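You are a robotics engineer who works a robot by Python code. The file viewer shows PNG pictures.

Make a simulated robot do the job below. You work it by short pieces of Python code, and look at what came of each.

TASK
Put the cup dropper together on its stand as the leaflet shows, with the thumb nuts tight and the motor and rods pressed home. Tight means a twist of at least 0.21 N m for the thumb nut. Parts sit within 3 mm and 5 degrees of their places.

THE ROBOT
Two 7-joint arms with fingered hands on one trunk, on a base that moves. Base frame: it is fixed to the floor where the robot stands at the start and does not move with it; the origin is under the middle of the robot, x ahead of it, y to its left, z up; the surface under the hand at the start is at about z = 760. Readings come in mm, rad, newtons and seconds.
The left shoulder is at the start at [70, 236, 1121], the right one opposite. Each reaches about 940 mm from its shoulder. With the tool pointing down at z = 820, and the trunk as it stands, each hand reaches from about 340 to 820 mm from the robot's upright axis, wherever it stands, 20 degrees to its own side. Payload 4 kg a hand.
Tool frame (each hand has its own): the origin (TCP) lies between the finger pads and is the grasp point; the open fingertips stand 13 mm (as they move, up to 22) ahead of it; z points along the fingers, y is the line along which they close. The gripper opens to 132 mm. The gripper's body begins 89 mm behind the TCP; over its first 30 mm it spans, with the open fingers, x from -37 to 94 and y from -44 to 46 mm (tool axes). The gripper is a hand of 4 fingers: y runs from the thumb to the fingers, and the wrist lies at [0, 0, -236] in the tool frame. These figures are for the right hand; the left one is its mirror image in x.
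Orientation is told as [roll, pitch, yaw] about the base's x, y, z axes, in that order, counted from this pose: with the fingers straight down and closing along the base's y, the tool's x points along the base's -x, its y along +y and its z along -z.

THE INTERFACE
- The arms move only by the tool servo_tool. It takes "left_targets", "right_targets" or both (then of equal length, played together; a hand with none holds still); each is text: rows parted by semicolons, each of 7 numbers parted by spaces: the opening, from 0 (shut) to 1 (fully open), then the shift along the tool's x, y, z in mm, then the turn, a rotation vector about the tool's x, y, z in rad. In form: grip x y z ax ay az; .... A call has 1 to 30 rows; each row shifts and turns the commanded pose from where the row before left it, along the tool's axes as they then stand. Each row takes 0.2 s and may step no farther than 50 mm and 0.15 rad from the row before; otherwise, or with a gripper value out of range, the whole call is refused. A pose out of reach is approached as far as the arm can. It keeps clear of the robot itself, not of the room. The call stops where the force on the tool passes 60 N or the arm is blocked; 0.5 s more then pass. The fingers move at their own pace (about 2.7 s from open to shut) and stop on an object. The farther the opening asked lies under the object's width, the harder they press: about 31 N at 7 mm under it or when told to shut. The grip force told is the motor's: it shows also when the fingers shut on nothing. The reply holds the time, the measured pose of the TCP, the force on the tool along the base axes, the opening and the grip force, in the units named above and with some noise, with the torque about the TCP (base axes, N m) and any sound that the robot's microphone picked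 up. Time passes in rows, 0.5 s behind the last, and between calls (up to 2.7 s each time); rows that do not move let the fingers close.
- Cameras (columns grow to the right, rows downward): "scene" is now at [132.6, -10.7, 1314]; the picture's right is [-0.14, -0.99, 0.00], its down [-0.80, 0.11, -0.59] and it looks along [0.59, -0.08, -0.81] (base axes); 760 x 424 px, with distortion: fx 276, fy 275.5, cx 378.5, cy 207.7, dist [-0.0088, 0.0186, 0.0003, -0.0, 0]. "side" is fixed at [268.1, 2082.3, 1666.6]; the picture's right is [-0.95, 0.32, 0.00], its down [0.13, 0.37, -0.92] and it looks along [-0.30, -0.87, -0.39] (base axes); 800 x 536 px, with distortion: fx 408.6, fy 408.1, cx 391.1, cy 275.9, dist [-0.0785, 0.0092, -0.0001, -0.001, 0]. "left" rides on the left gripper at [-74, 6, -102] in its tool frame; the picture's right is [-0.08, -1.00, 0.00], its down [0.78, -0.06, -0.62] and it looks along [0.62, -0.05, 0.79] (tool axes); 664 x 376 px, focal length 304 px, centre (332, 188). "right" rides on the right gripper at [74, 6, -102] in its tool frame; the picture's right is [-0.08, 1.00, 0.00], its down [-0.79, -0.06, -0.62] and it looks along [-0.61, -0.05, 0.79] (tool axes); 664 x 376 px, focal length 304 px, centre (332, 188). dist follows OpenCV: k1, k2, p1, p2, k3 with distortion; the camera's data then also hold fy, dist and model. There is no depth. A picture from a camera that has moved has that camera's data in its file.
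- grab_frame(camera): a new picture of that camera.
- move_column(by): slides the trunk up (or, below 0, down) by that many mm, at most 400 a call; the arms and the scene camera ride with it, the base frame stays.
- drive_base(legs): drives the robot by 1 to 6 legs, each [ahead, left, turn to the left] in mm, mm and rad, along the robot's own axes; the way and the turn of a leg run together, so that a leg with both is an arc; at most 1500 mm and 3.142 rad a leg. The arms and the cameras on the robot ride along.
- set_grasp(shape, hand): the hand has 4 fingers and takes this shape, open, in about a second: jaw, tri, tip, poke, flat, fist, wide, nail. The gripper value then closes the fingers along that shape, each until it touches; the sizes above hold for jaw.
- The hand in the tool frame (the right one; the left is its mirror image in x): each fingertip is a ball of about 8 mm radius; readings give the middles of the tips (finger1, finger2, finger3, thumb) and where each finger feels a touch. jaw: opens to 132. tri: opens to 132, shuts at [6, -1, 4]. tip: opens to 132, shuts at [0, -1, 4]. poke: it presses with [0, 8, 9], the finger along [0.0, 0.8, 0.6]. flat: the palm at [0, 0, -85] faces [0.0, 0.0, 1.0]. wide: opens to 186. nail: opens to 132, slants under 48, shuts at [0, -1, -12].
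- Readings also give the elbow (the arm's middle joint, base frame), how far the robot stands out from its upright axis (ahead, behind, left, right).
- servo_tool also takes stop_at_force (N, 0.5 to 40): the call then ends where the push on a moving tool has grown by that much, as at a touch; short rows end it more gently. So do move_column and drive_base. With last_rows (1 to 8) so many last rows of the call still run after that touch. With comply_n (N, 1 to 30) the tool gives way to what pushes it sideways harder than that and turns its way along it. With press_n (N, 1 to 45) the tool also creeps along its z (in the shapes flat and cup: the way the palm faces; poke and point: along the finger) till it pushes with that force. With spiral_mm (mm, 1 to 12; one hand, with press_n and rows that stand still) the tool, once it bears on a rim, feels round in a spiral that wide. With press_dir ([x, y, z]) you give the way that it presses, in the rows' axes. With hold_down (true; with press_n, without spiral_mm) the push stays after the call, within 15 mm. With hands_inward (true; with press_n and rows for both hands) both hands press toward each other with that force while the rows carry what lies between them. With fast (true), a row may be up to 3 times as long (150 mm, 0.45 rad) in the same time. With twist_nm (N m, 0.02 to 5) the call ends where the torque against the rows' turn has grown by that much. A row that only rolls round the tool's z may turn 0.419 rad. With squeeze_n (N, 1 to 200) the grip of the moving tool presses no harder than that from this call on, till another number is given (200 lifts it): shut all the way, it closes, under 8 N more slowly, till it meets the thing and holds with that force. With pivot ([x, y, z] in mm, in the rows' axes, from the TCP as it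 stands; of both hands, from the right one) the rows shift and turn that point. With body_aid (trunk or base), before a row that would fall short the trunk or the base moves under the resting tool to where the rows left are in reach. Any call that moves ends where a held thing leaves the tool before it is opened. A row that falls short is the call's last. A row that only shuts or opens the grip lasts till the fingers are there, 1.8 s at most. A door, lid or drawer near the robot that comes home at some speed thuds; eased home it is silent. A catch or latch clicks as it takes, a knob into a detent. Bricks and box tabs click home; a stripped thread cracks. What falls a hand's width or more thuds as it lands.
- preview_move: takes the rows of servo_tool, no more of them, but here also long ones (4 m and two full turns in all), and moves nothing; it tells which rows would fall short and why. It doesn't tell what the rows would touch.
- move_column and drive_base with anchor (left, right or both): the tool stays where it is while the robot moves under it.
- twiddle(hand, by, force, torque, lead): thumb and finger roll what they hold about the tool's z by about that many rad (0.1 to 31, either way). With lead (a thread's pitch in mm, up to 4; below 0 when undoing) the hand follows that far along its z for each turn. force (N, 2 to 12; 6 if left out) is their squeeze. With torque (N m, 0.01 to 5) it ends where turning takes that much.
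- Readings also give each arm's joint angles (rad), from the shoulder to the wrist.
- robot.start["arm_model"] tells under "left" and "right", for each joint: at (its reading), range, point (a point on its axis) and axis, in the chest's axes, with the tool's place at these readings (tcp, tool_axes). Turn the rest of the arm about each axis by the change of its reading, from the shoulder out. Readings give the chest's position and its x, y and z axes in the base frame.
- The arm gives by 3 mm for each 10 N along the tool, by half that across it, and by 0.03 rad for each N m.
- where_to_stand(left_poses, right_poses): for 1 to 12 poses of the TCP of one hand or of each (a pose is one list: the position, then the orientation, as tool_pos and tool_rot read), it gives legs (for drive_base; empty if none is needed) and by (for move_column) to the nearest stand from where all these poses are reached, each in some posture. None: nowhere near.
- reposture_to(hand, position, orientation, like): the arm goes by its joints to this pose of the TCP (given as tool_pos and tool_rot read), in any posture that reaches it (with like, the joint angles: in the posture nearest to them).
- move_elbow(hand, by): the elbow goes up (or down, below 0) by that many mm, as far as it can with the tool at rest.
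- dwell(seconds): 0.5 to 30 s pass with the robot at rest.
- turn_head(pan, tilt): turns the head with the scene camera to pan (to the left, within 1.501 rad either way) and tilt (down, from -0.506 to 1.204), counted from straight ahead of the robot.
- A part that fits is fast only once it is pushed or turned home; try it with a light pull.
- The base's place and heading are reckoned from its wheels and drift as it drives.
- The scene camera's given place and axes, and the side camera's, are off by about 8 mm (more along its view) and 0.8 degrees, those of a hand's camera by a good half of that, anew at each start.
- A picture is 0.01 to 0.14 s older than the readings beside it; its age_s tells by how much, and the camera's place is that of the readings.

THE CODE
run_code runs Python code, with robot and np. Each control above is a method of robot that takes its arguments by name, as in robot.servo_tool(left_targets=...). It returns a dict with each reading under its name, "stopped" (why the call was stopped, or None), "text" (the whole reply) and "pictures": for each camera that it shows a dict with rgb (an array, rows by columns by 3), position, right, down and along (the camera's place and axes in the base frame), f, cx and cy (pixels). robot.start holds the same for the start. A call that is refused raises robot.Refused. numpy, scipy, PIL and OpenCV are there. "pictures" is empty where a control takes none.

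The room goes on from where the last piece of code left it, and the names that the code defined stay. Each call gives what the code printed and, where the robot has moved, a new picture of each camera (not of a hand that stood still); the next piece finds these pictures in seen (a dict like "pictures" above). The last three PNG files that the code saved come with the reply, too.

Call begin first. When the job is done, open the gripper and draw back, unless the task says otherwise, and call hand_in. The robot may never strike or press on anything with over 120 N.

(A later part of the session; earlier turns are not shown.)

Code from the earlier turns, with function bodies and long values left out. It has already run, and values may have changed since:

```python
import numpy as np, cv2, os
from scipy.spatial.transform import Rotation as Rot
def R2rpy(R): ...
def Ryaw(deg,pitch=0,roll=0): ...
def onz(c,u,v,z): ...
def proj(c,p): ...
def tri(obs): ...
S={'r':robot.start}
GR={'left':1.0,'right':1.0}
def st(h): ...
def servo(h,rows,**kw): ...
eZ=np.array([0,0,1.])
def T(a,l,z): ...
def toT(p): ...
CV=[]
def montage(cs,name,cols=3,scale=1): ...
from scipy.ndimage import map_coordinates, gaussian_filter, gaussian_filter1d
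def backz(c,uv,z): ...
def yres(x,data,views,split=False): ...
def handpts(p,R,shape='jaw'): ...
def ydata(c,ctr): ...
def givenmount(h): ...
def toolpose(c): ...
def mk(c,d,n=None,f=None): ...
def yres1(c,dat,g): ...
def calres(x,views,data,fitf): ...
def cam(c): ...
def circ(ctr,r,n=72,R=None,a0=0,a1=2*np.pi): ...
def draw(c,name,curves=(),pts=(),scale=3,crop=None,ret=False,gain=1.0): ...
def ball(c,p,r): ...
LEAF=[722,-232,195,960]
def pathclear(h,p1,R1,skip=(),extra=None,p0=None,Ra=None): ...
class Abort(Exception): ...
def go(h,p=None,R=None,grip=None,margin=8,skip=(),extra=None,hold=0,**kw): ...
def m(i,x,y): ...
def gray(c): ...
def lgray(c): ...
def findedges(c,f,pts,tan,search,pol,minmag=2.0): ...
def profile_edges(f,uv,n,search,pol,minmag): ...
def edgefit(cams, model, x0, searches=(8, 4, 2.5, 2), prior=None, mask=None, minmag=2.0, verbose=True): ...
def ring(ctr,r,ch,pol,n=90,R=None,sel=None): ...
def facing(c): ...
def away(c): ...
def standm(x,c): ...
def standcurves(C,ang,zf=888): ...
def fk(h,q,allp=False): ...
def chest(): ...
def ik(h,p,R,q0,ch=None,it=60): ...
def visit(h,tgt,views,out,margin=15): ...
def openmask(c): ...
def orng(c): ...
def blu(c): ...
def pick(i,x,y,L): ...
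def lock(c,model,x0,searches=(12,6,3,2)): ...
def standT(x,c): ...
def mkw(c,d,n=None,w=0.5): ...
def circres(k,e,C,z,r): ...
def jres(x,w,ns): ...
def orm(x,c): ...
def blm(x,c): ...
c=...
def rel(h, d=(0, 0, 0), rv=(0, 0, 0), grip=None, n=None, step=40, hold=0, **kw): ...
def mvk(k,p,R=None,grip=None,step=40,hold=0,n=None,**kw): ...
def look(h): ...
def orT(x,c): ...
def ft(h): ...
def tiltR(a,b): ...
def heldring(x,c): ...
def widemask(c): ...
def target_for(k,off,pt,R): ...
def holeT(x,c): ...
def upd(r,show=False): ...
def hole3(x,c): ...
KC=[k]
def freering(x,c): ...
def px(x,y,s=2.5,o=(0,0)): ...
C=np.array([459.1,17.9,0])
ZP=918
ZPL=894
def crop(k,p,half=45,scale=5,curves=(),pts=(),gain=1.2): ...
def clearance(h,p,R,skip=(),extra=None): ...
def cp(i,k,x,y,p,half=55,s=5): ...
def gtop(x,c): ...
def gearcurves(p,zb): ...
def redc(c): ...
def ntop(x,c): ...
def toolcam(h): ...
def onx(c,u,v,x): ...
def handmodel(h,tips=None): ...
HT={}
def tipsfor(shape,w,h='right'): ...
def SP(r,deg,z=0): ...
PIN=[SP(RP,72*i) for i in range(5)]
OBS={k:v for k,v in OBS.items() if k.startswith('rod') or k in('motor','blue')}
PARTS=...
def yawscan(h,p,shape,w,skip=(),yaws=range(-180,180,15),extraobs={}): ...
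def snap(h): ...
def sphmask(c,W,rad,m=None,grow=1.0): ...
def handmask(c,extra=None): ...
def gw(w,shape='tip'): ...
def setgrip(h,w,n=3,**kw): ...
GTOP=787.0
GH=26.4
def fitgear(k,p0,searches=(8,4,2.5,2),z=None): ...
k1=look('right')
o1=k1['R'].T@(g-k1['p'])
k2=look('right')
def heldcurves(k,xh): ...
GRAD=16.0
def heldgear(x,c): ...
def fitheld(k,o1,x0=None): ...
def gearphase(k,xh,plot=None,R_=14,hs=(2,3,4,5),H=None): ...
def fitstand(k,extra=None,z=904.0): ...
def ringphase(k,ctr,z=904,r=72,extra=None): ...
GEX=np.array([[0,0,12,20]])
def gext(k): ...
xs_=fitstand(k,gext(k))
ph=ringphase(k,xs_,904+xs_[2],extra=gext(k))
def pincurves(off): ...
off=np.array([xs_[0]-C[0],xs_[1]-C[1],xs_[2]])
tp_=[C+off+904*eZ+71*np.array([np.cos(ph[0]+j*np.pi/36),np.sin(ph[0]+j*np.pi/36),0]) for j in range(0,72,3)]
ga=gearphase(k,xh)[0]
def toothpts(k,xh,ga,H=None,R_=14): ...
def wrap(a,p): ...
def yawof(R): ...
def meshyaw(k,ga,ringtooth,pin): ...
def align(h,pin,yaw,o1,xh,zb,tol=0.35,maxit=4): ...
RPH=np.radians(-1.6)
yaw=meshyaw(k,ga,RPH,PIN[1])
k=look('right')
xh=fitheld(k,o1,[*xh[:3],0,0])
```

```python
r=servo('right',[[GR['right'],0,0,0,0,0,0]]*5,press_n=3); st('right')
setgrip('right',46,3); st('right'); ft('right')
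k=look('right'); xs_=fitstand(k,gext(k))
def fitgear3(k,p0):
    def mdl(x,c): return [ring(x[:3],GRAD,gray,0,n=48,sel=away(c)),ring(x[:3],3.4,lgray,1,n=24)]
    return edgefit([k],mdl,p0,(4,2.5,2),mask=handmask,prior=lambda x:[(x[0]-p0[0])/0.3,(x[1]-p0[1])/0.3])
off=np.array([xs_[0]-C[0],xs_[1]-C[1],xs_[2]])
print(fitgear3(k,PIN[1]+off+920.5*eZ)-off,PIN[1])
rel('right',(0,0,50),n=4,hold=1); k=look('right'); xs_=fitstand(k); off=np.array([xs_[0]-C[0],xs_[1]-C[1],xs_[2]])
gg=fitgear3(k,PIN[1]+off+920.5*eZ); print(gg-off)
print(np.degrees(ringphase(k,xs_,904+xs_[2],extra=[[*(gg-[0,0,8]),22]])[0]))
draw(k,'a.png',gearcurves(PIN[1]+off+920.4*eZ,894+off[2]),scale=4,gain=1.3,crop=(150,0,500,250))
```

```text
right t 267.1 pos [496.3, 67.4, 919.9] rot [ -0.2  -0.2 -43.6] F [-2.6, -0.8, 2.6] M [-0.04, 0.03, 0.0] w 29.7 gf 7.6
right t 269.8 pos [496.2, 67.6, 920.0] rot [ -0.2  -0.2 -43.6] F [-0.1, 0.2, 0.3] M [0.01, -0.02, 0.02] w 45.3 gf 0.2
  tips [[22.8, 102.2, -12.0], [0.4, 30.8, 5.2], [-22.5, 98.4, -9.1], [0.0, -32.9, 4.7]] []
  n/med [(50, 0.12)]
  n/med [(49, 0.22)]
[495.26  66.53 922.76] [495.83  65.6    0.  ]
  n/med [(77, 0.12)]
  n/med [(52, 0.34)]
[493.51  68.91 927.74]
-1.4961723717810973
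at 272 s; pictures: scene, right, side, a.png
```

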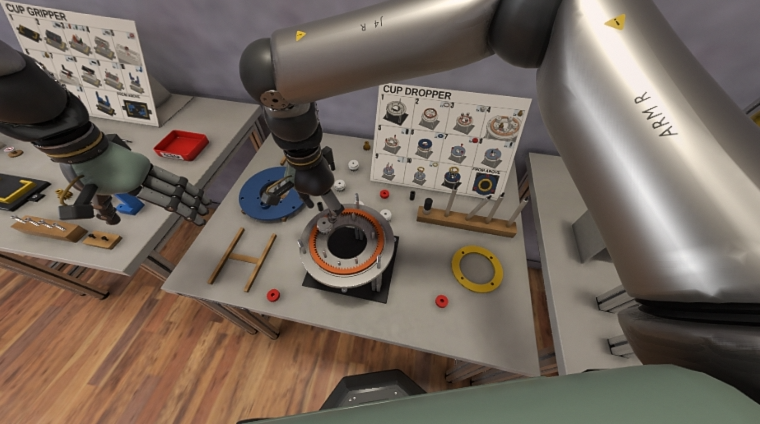

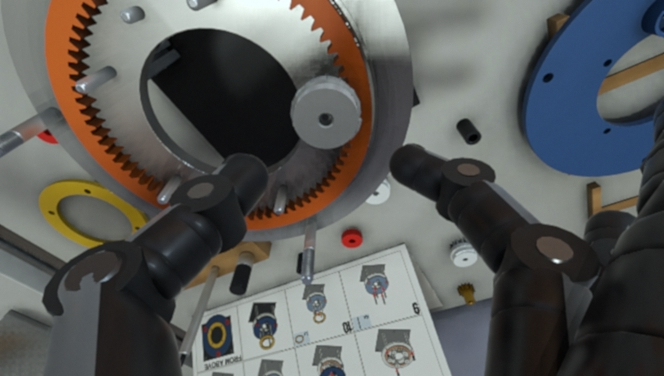

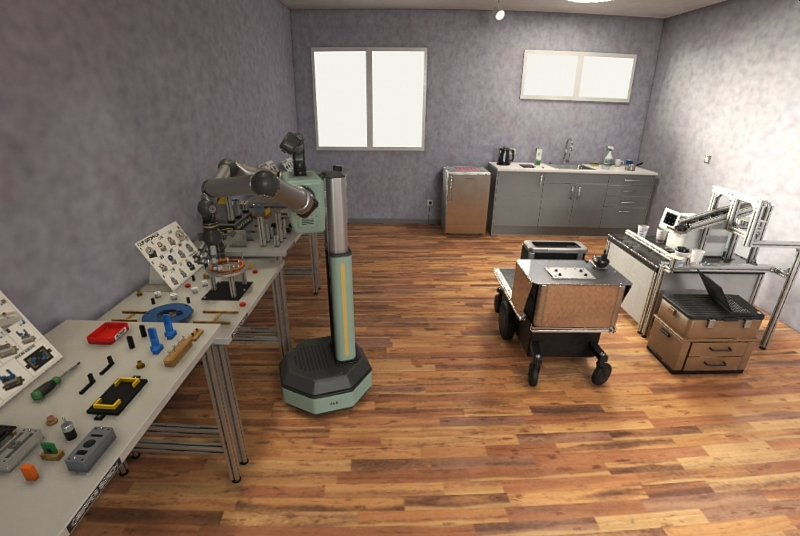

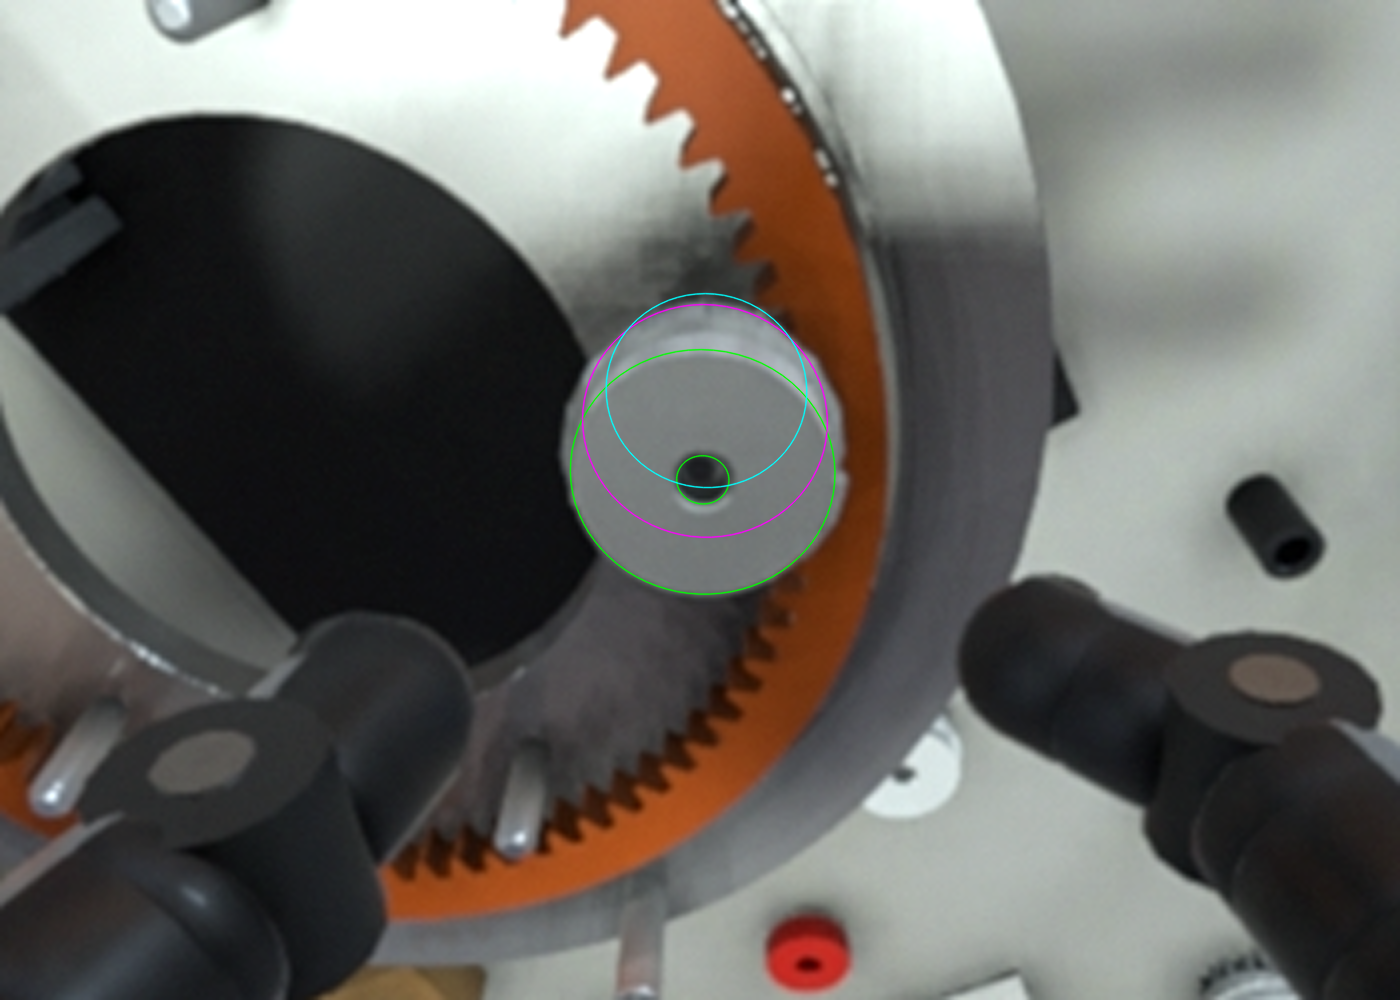

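```python
OBS['pin1']=(PIN[1][:2],18,922)
def yawscan(h,p,shape,w,skip=(),yaws=range(-105,241,15),extraobs={},R=None):
    old=dict(OBS); OBS.update(extraobs); out=[]
    for y in yaws:
        best=None
        for idle in ((103,-11),(90,-4),(78,4)) if shape=='tip' else (None,):
            t=tipsfor(shape,w,h)
            if idle: t[[0,2],1]=idle[0]; t[[0,2],2]=idle[1]
            HT[h]=t; o=clearance(h,np.array(p,float),Ryaw(y) if R is None else R(y),skip); k=min(o,key=o.get)
            if best is None or o[k]<best[0]: best=(o[k],k)
        out.append('%d:%d%s'%(y,best[0],'' if best[0]>6 else '('+best[1]+')'))
    del HT[h]; OBS.clear(); OBS.update(old); return ' '.join(out)
for n in ('gR','gL'): print(n,yawscan('right',[*PARTS[n],785.5],'tip',54,(n,'table')))
for i in (0,2,3,4):
    print(i,yawscan('right',PIN[i]+920*eZ,'tip',46,('pin%d'%i,'stand','ring')))
for i in (0,2,3,4):
    ex={'pin%d'%j:(PIN[j][:2],18,922) for j in range(5) if j!=i}
    print(i,'all',yawscan('right',PIN[i]+920*eZ,'tip',46,('pin%d'%i,'stand','ring'),extraobs=ex))
```

```text
gR -105:-2(n3) -90:-2(n3) -75:-3(stand) -60:-19(stand) -45:-24(stand) -30:-24(stand) -15:-24(stand) 0:-12(stand) 15:-11(stand) 30:-11(stand) 45:-11(stand) 60:-11(stand) 75:-11(stand) 90:-11(stand) 105:0(stand) 120:18 135:18 150:11 165:0(motor) 180:4(motor) 195:2(motor) 210:5(s2) 225:1(stand) 240:-2(n3)
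gL -105:5(stand) -90:2(g2) -75:-6(g2) -60:0(g2) -45:-6(g2) -30:-17(stand) -15:-24(stand) 0:-24(stand) 15:-19(stand) 30:-5(stand) 45:-10(stand) 60:-11(stand) 75:-11(stand) 90:-11(stand) 105:-11(stand) 120:-9(stand) 135:-8(gR) 150:-6(gR) 165:-8(gR) 180:-8(gR) 195:-1(n3) 210:8 225:-1(n3) 240:6
0 -105:-8(post0) -90:0(post0) -75:8 -60:16 -45:24 -30:14 -15:-3(pin1) 0:-8(pin1) 15:-3(pin1) 30:-8(pin1) 45:-7(pin1) 60:-8(post0) 75:-10(post0) 90:-2(post0) 105:0(pin4) 120:8 135:2(pin4) 150:5(pin4) 165:18 180:12 195:9 210:11 225:2(post0) 240:-6(post0)
2 -105:-8(pin1) -90:-4(pin1) -75:-8(pin1) -60:-3(pin1) -45:6 -30:-6(post1) -15:-9(post1) 0:1(post1) 15:13 30:24 45:24 60:16 75:11 90:9 105:12 120:16 135:4(post1) 150:-6(post1) 165:-9(post1) 180:0(pin3) 195:12 210:5(pin4) 225:7 240:-7(pin1)
3 -105:2(pin4) -90:15 -75:-2(pin1) -60:1(pin1) -45:-2(pin1) -30:-6(post2) -15:-9(post2) 0:0(post2) 15:11 30:22 45:25 60:25 75:29 90:35 105:27 120:18 135:6 150:-5(post2) 165:-9(post2) 180:1(post2) 195:13 210:2(pin4) 225:4(pin4) 240:4(pin4)
4 -105:13 -90:-8(post0) -75:0(pin0) -60:-9(post0) -45:2(pin0) -30:-2(pin1) -15:1(pin1) 0:-2(pin1) 15:15 30:2(pin3) 45:4(pin3) 60:4(pin3) 75:-7(post2) 90:6 105:-5(post2) 120:1(post2) 135:18 150:30 165:38 180:44 195:36 210:29 225:25 240:24
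0 all -105:-8(post0) -90:0(post0) -75:8 -60:9 -45:10 -30:14 -15:-3(pin1) 0:-8(pin1) 15:-3(pin1) 30:-8(pin1) 45:-7(pin1) 60:-8(post0) 75:-10(post0) 90:-2(post0) 105:-8(pin4) 120:-7(pin4) 135:-8(pin4) 150:-8(pin4) 165:7 180:12 195:9 210:11 225:2(post0) 240:-6(post0)
2 all -105:-8(pin1) -90:-4(pin1) -75:-8(pin1) -60:-3(pin1) -45:6 -30:-6(post1) -15:-9(post1) 0:1(post1) 15:13 30:24 45:24 60:16 75:11 90:9 105:12 120:6 135:-8(pin3) 150:-8(pin3) 165:-9(post1) 180:-8(pin3) 195:0(pin3) 210:-3(pin4) 225:0(pin0) 240:-7(pin1)
3 all -105:-8(pin4) -90:2(pin0) -75:-3(pin0) -60:1(pin1) -45:-8(pin2) -30:-8(pin2) -15:-9(post2) 0:-8(pin2) 15:0(pin2) 30:14 45:10 60:10 75:14 90:21 105:27 120:18 135:6 150:-5(post2) 165:-9(post2) 180:1(post2) 195:3(pin4) 210:-8(pin4) 225:-8(pin4) 240:-8(pin4)
4 all -105:13 -90:-8(post0) -75:-8(pin0) -60:-9(post0) -45:-8(pin0) -30:-8(pin0) -15:1(pin1) 0:-3(pin2) 15:2(pin2) 30:-8(pin3) 45:-8(pin3) 60:-8(pin3) 75:-8(pin3) 90:3(pin3) 105:-5(post2) 120:1(post2) 135:10 150:15 165:22 180:29 195:21 210:14 225:10 240:10
at 272 s; pictures: none, as the robot has not moved
```

```python
go('right',PIN[1]+1000*eZ,Ryaw(-20)); 
upd(robot.set_grasp(shape='jaw',hand='right')); GR['right']=1.0
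BV=[]
for p,R in [([600,-10,985],Ryaw(-10,12)),([610,-130,975],Ryaw(25,8)),([560,-220,1000],Ryaw(0,15))]:
    try: go('right',p,R,hold=2); BV.append(look('right'))
    except Abort as e: print(e)
for kk,n in zip(BV,'abc'): draw(kk,n+'.png',[circ([*p,OBS[nm][2]-1],OBS[nm][1]-2) for nm,p in PARTS.items() if nm in OBS and (np.array([*p,780])-kk['position'])@kk['along']>50],scale=2.5,gain=1.2)
```

```text
at 280 s; pictures: scene, right, side, a.png, b.png, c.png
```

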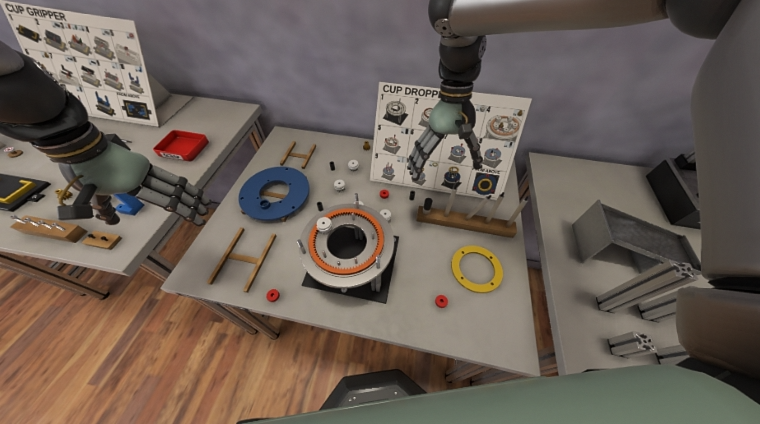

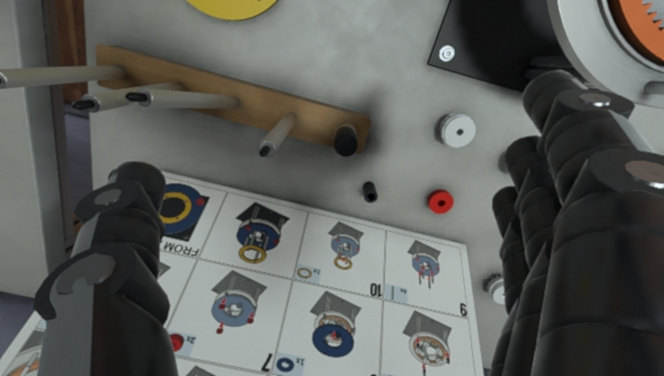

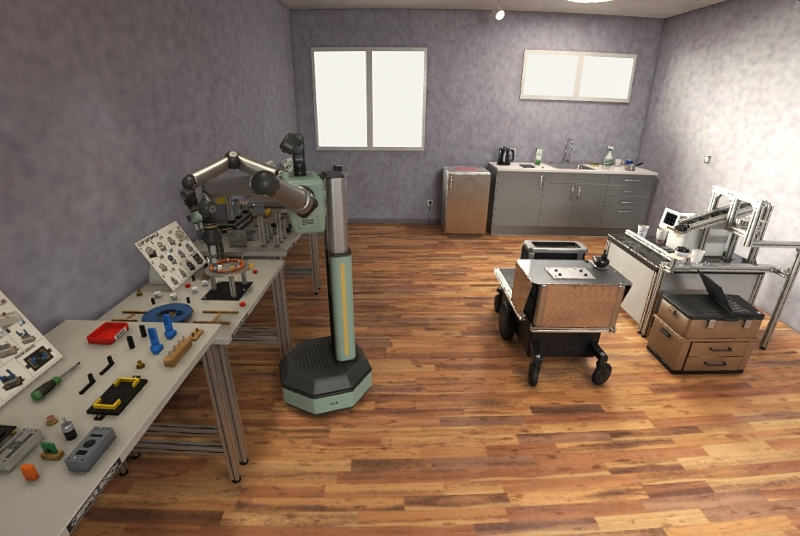

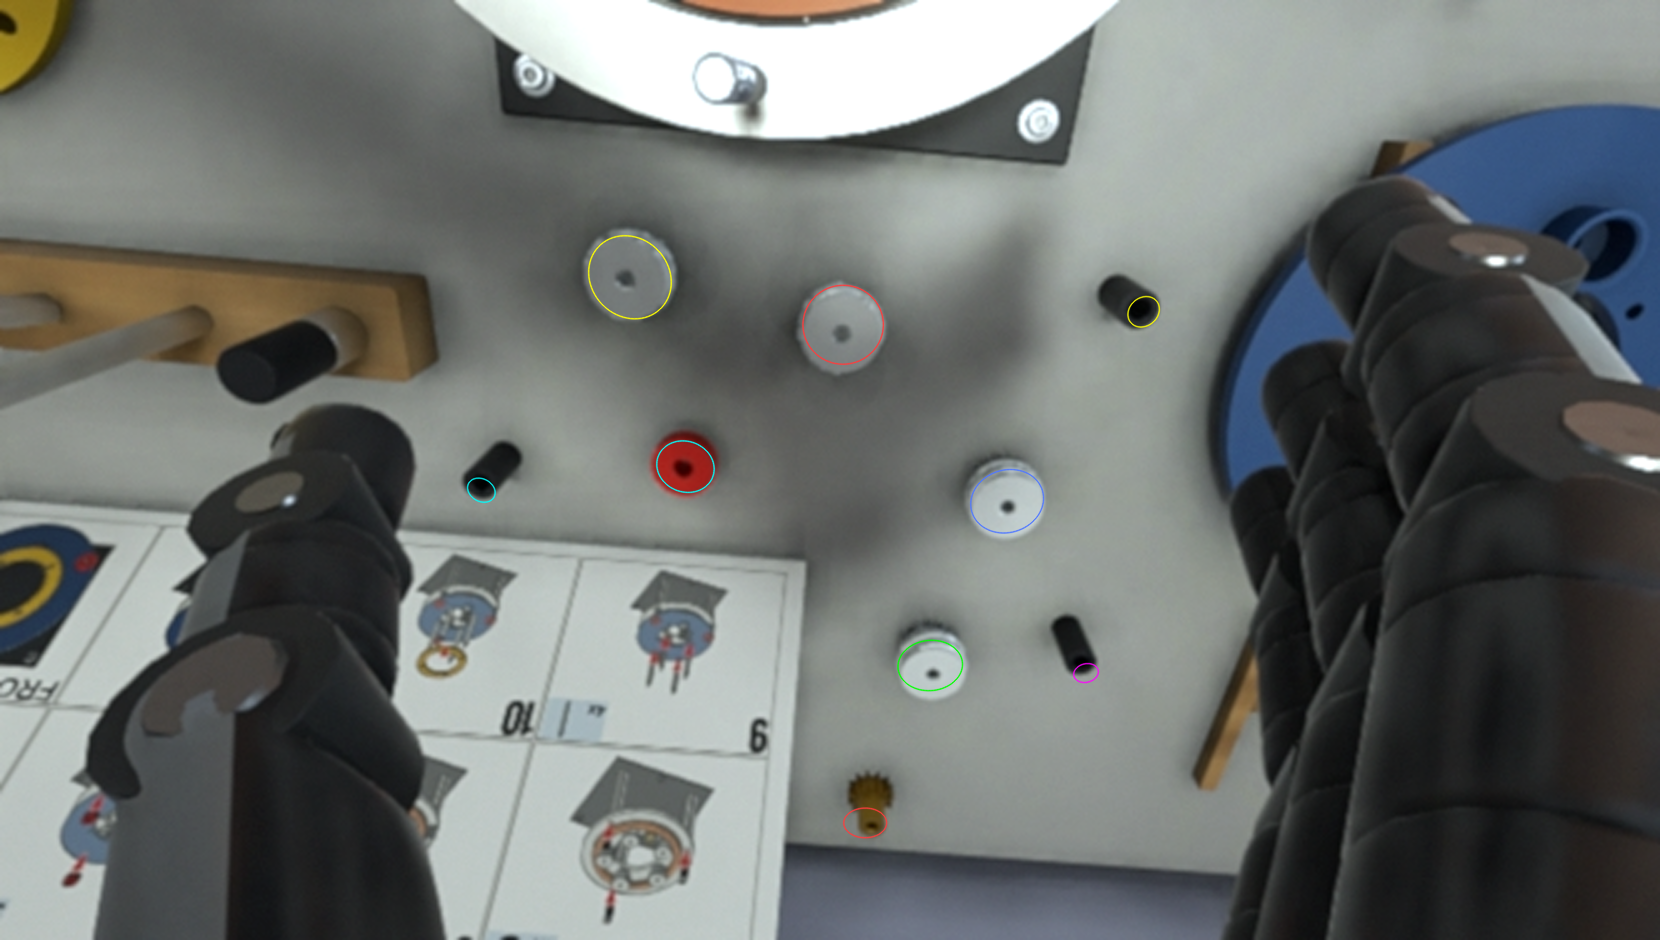

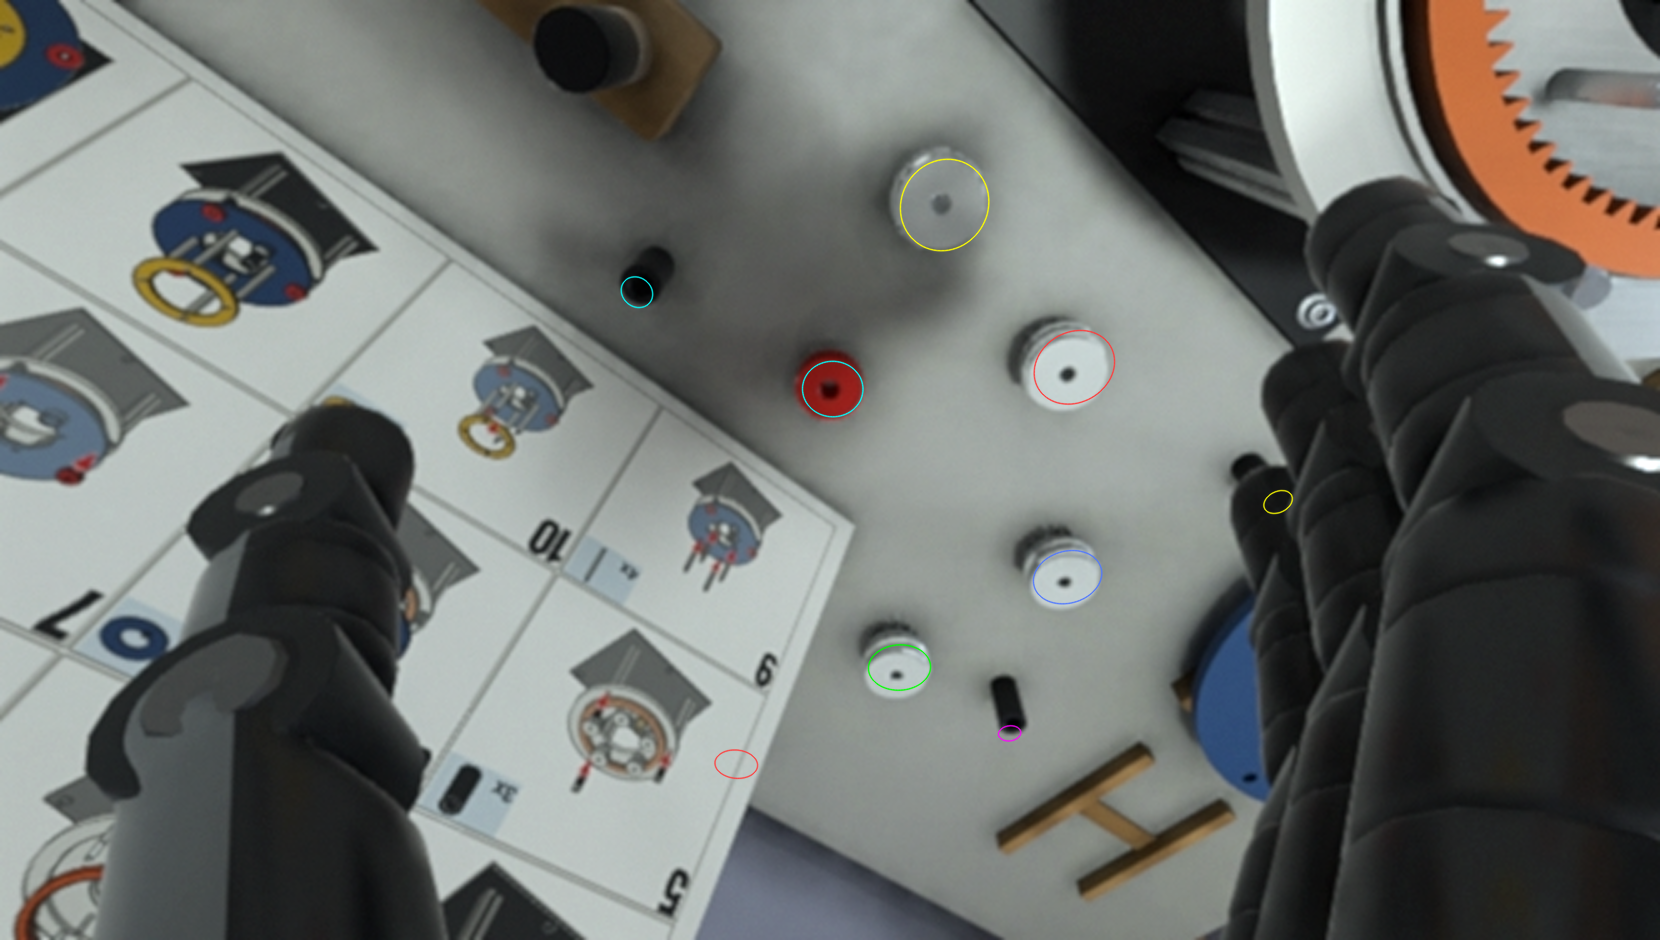

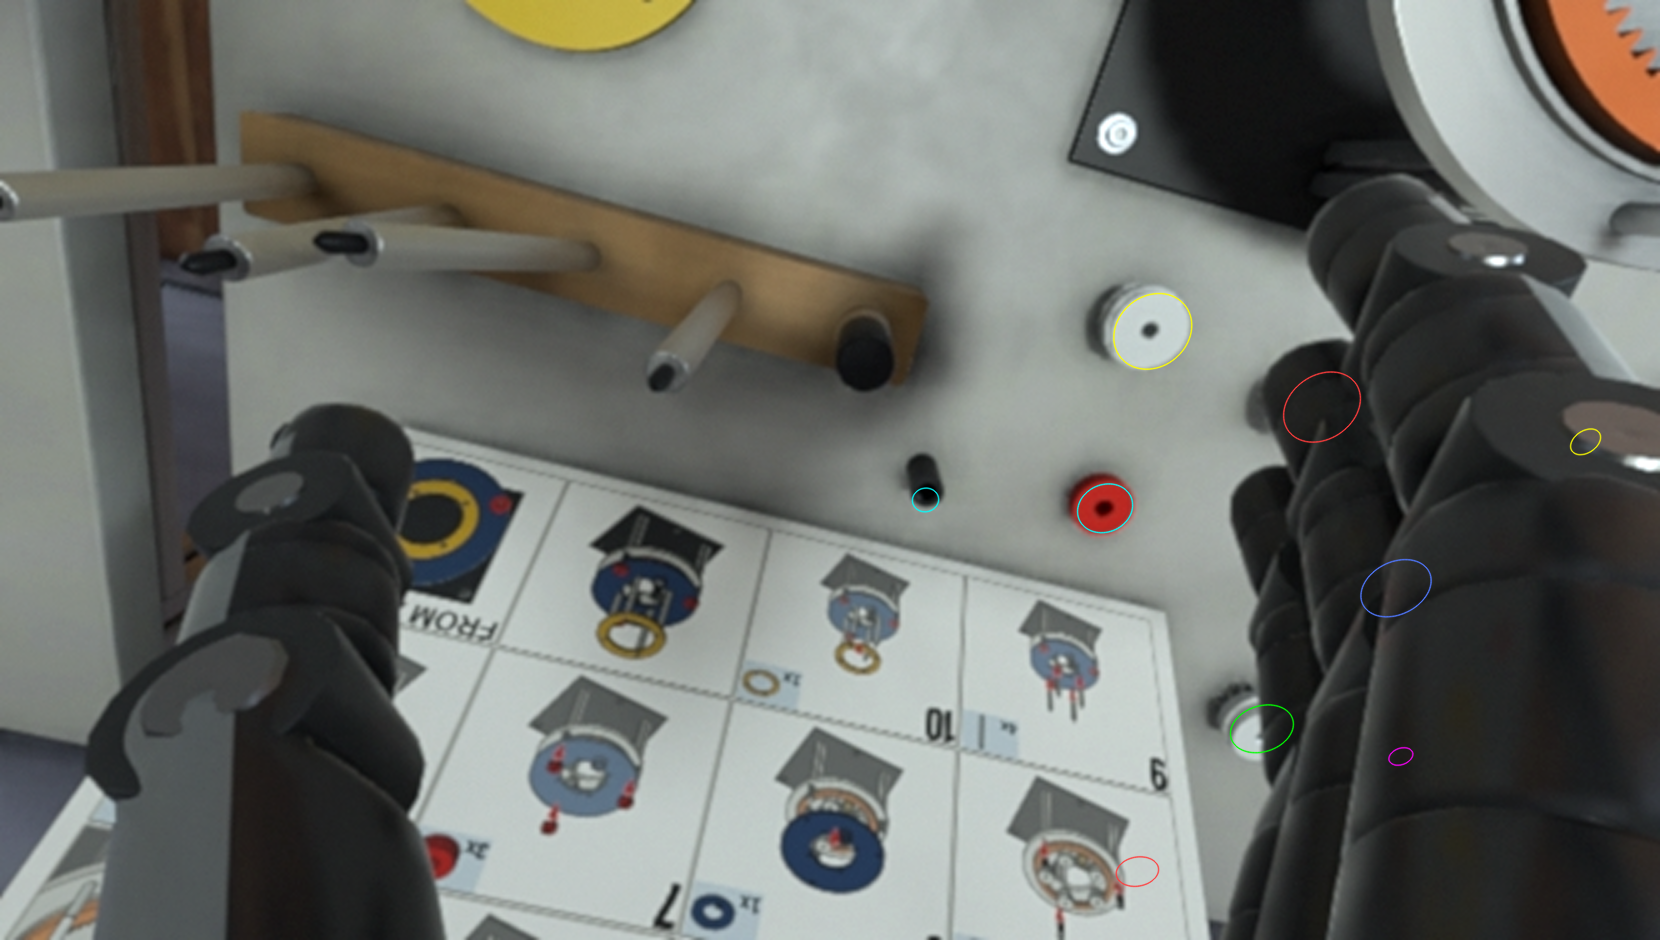

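```python
def b(i,x,y): return (BV[i],*px(x,y))
Fq={'gR':[b(0,626,278),b(1,941,204),b(2,1150,329)],'gL':[b(0,842,333),b(1,1067,374)],'g2':[b(0,1007,507),b(1,1064,582)],'g3':[b(0,932,674),b(1,896,675)],'n3':[b(0,683,468),b(1,830,390),b(2,1103,508)],'s2':[b(0,481,486),b(1,638,289),b(2,927,495)],'s1':[b(0,1083,665),b(1,1012,724)],'motor':[b(0,248,375),b(1,571,50),b(2,864,362)],'leafBL':[b(0,806,562),b(1,855,525),b(2,1165,611)]}
for n,o in Fq.items():
    p,e=tri(o); print(n,p,toT(p),np.round(e,1))
    if n in PARTS: PARTS[n]=p[:2]
for n in ('g2','g3'): PARTS[n]=np.mean([onz(*o,GTOP)[:2] for o in Fq[n]],0); print(n,PARTS[n])
PARTS['s3']=onz(*b(0,1142,309),788)[:2]; PARTS['pn']=onz(*b(0,871,825),788)[:2]; print(PARTS['s3'],PARTS['pn'],onz(*b(0,871,790),768))
for n,p in PARTS.items():
    if n in OBS: OBS[n]=(p,*OBS[n][1:])
k=cam(CV[13]); kk=cam(c) if False else None
# rods: tips in the calibration view from above and in the last view
ka=cam(CV[13]); kb=BV[2]
def a13(x,y): return (ka,(x+.5)/.75-.5,(y-282+.5)/.75-.5)
RT=[]
for (x,y),(x2,y2) in zip([(294,367),(239,413),(184,459)],[(657,381),(316,242),(183,263)]):
    p,e=tri([a13(x,y),b(2,x2,y2)]); print('rod tip',p,toT(p),np.round(e,1)); RT.append(p)
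for x,y in [(727,297),(583,257),(440,218),(296,181)]: print('rod foot',toT(onz(*b(2,x,y),781)))
print('holder',[toT(onz(*b(2,x,y),781)) for x,y in [(928,300),(905,383),(241,123),(243,208)]])
print('leaf',toT(onz(*b(2,1165,611),762)),toT(onz(*b(2,410,428),762)))
```

```text
gR [597.81 -91.93 787.21] [594.21 112.89 787.21] [0.3 0.4 0.7]
gL [640.27 -16.06 786.71] [608.9  198.59 786.71] [0.2 0.2]
g2 [734.57  35.7  787.58] [680.52 278.85 787.58] [0.1 0.1]
g3 [819.48 -14.87 788.16] [777.44 259.53 788.16] [0.1 0.1]
n3 [ 686.13 -101.88  775.48] [680.78 132.99 775.48] [0.1 0.4 0.5]
s2 [ 667.32 -187.03  788.81] [691.47  46.45 788.81] [0.1 0.6 0.5]
s1 [831.47  58.53 787.46] [764.24 332.72 787.46] [0.6 0.6]
motor [ 589.55 -212.39  839.63] [626.63  -3.42 839.63] [0.2 0.6 0.8]
leafBL [753.44 -63.1  766.25] [731.29 192.03 766.25] [0.6 0.4 0.8]
g2 [734.93  35.92]
g3 [820.52 -14.65]
[659.25  99.96] [918.91 -69.27] [914.49 -67.57 768.  ]
rod tip [ 570.07 -268.69  908.12] [627.06 -62.98 908.12] [1.5 1.5]
rod tip [ 536.13 -321.4   950.22] [ 612.66 -124.    950.22] [9.4 9.4]
rod tip [ 530.94 -373.16  922.16] [ 625.05 -174.53  922.16] [0. 0.]
rod foot [628.97 -61.67 781.  ]
rod foot [ 628.76 -123.16  781.  ]
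rod foot [ 628.84 -182.2   781.  ]
rod foot [ 629.81 -239.77  781.  ]
holder [array([607.61,  20.69, 781.  ]), array([644.91,  22.21, 781.  ]), array([ 613.41, -260.73,  781.  ]), array([ 646.35, -261.09,  781.  ])]
leaf [732.53 194.69 762.  ] [ 735.67 -199.03  762.  ]
at 280 s; pictures: none, as the robot has not moved
```

```python
LEAF[:]=[729,-232,196,960]
for i,l in enumerate([-62,-121,-180,-239]): OBS['rod%d'%i]=(T(628,l,0)[:2],10,925)
OBS['rod1b']=(T(622,-145,0)[:2],18,925)
OBS['motor']=(T(627,-3.4,0)[:2],11,841)
for j,l in enumerate(np.linspace(-245,5,9)): OBS['holder%d'%j]=(T(627,l,0)[:2],25,782)
def pick_gear(h,name,yaw,hover=200,via=True):
    g=np.array([*PARTS[name],GTOP]); Rg=Ryaw(yaw)
    if S['r'][h+'_shape']!='tip': upd(robot.set_grasp(shape='tip',hand=h)); GR[h]=1.0
    setgrip(h,52)
    go(h,g+hover*eZ,Rg); go(h,g+45*eZ,Rg,hold=1,margin=5); k=look(h); g=fitgear(k,g)
    cl=pathclear(h,g-1.5*eZ,Rg,skip=(name,'table')); print('clear',cl)
    if cl[0]<3: raise Abort(str(cl))
    mvk(k,g+18*eZ,Rg,hold=2); k=look(h); g=fitgear(k,g)
    mvk(k,g-1.5*eZ,Rg,n=3,hold=2,stop_at_force=4); k=look(h); g=fitgear(k,g); o0=k['R'].T@(g-k['p']); print('before',o0)
    if abs(o0[0])>1.0 or abs(o0[1])>1.3 or abs(o0[2]+1.5)>1.5:
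        mvk(k,g-1.5*eZ,Rg,n=1,hold=2); k=look(h); g=fitgear(k,g); o0=k['R'].T@(g-k['p']); print('before',o0)
    setgrip(h,20,4,squeeze_n=8); st(h)
    k1=look(h); g=fitgear(k1,g); o1=k1['R'].T@(g-k1['p']); print('closed',o1,'tooth',np.degrees(gearphase(k1,[*o1,0,0])[0]))
    del OBS[name]
    rel(h,(0,0,30),n=4,hold=1); k2=look(h); xh=fitheld(k2,o1); print('held',xh[:3],np.degrees(xh[3:])); st(h)
    montage([crop(k1,k1['p'],75,5,heldcurves(k1,[*o1,0,0]),gain=1.4),crop(k2,k2['p'],75,5,heldcurves(k2,xh),gain=1.4)],'a.png',2)
    return o1,xh
print(yawscan('right',[*PARTS['gR'],785.5],'tip',52,('gR','table'),yaws=range(105,170,5)))
go('right',[560,-140,1000],Ryaw(40))
o1,xh=pick_gear('right','gR',128)
```

```text
105:1(stand) 110:8 115:15 120:19 125:19 130:19 135:19 140:13 145:6 150:1(holder8) 155:0(holder8) 160:-2(motor) 165:-3(motor)
  n/med [(52, 0.33)]
clear (18.8, 'stand')
  n/med [(52, 0.29)]
  n/med [(50, 0.22)]
before [-1.99  0.16 -1.19]
  n/med [(51, 0.18)]
before [ 0.81 -0.46 -2.76]
right t 297.9 pos [597.3, -92.1, 784.2] rot [  0.2   0.  127.9] F [0.7, 0.3, 0.7] M [0.02, -0.06, 0.02] w 32.2 gf 8.3
  n/med [(45, 0.24)]
closed [ 0.1  -0.41 -2.91] tooth 9.413090807911297
held [-0.06 -0.67 -2.96] [-1.98 -0.77]
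right t 300.2 pos [596.5, -90.7, 813.0] rot [  0.2   0.  127.9] F [1.2, -0.5, 0.2] M [-0.01, -0.02, 0.02] w 32.2 gf 8.0
at 300 s; pictures: scene, right, side, a.png
```

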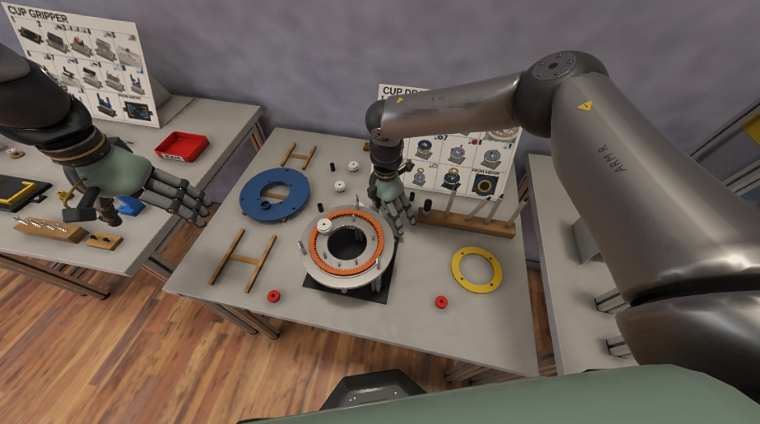

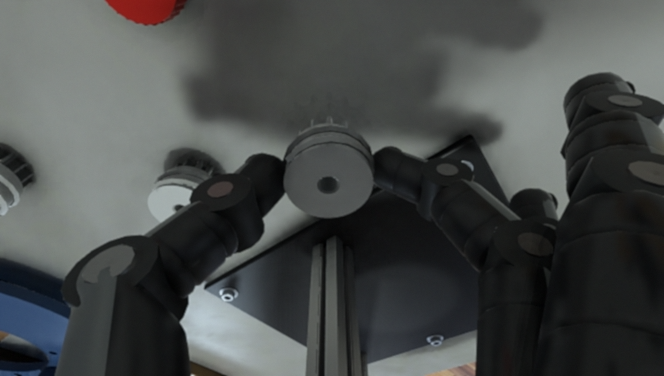

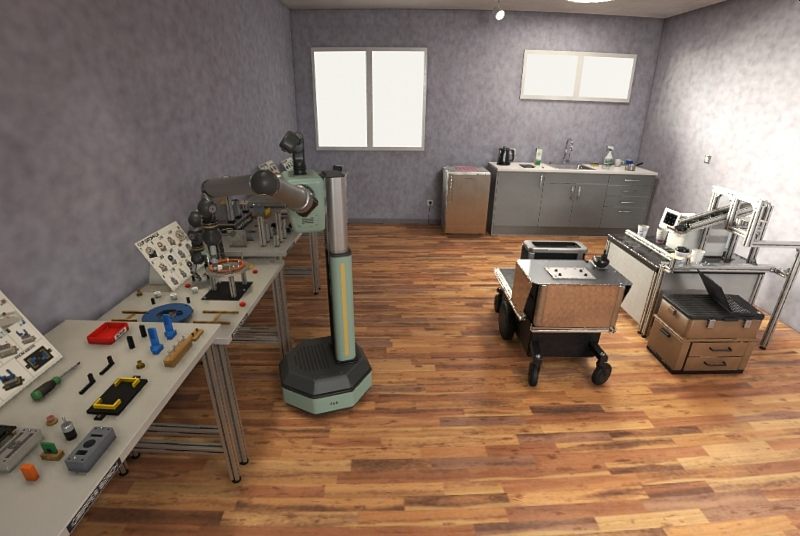

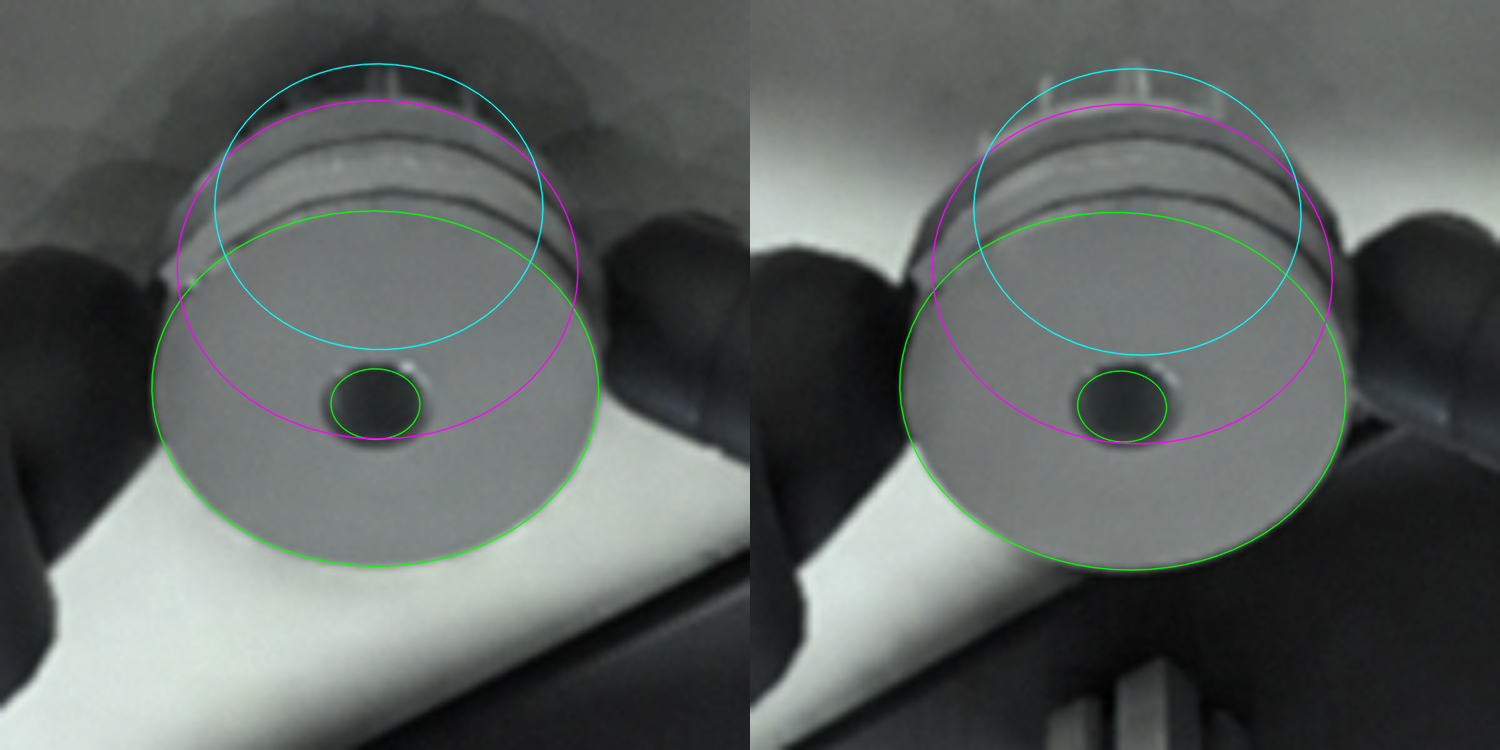

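```python
def fitheld(k,o1,x0=None):
    x0=[*o1,0,0] if x0 is None else x0
    return edgefit([k],heldgear,x0,(4,2.5,2),mask=handmask,prior=lambda x:[x[3]/0.0005,x[4]/0.0005,(x[2]-o1[2])/0.2],verbose=False)
def gearphase(k,xh,R_=14,hs=(2,3,4,5),H=None):
    H=GH if H is None else H
    Rr=k['R']@tiltR(xh[3],xh[4]); P_=k['p']+k['R']@np.array(xh[:3]); d=Rr.T@(k['position']-P_); a0=np.arctan2(d[1],d[0])
    a=a0+np.radians(np.arange(-45,45,0.5)); v=0
    for hh in hs:
        p=P_+np.stack([R_*np.cos(a),R_*np.sin(a),0*a+H-hh],1)@Rr.T; uv=proj(k,p); v=v+map_coordinates(gray(k),[uv[:,1],uv[:,0]],order=3)/len(hs)
    v=gaussian_filter1d(v,6)-gaussian_filter1d(v,20); sc=[(sum(np.interp(a0+np.radians(o+j*30),a,v)*w for j,w in((-1,.6),(0,1),(1,.6))),o) for o in np.arange(-15,15,0.5)]
    b=max(sc); return a0+np.radians(b[1]),b[0]
PLACED=[1]
def gext(k): return [[*(k['p']+k['R']@[0,0,5]),21],[*(k['p']+k['R']@[0,0,18]),17]]+[[*(PIN[j]+914*eZ),21] for j in PLACED]
def over_pin(h,i,yaw0,o1,xh):
    go(h,PIN[i]+1000*eZ,Ryaw(yaw0),extra=GEX); go(h,PIN[i]+968*eZ,Ryaw(yaw0),extra=GEX,hold=1,margin=3)
    k=look(h); xh=fitheld(k,o1,[*xh[:3],0,0]); ga,q_=gearphase(k,xh); xs_=fitstand(k,gext(k)); ph=ringphase(k,xs_,904+xs_[2],extra=gext(k))
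    print('held',xh[:3],'tooth',np.degrees(ga),q_,'stand',xs_,'ring phase',np.degrees(ph[0]),ph[1])
    off=np.array([xs_[0]-C[0],xs_[1]-C[1],xs_[2]])
    tp_=[C+off+904*eZ+71*np.array([np.cos(ph[0]+j*np.pi/36),np.sin(ph[0]+j*np.pi/36),0]) for j in range(0,72,3)]
    draw(k,'b.png',heldcurves(k,xh)+pincurves(off),tp_+toothpts(k,xh,ga),scale=3,gain=1.3,crop=(40,0,620,280))
    return k,xh,ga,ph[0]
rel('right',(0,0,180),step=25)
go('right',[560,-50,1000],Ryaw(40),extra=GEX)
k,xh,ga,ph=over_pin('right',0,-45,o1,xh); print(meshyaw(k,ga,ph,PIN[0]),meshyaw(k,ga,RPH,PIN[0]))
```

```text
n/med [(47, 0.14)]
held [ 0.54 -0.97 -2.92] tooth 8.928458981444564 54.934223713872576 stand [458.54  17.59  -0.44] ring phase -1.4693613995312333 0.14869673733666164
-36.88767740505483 -37.67150900786743
at 310 s; pictures: scene, right, side, b.png
```

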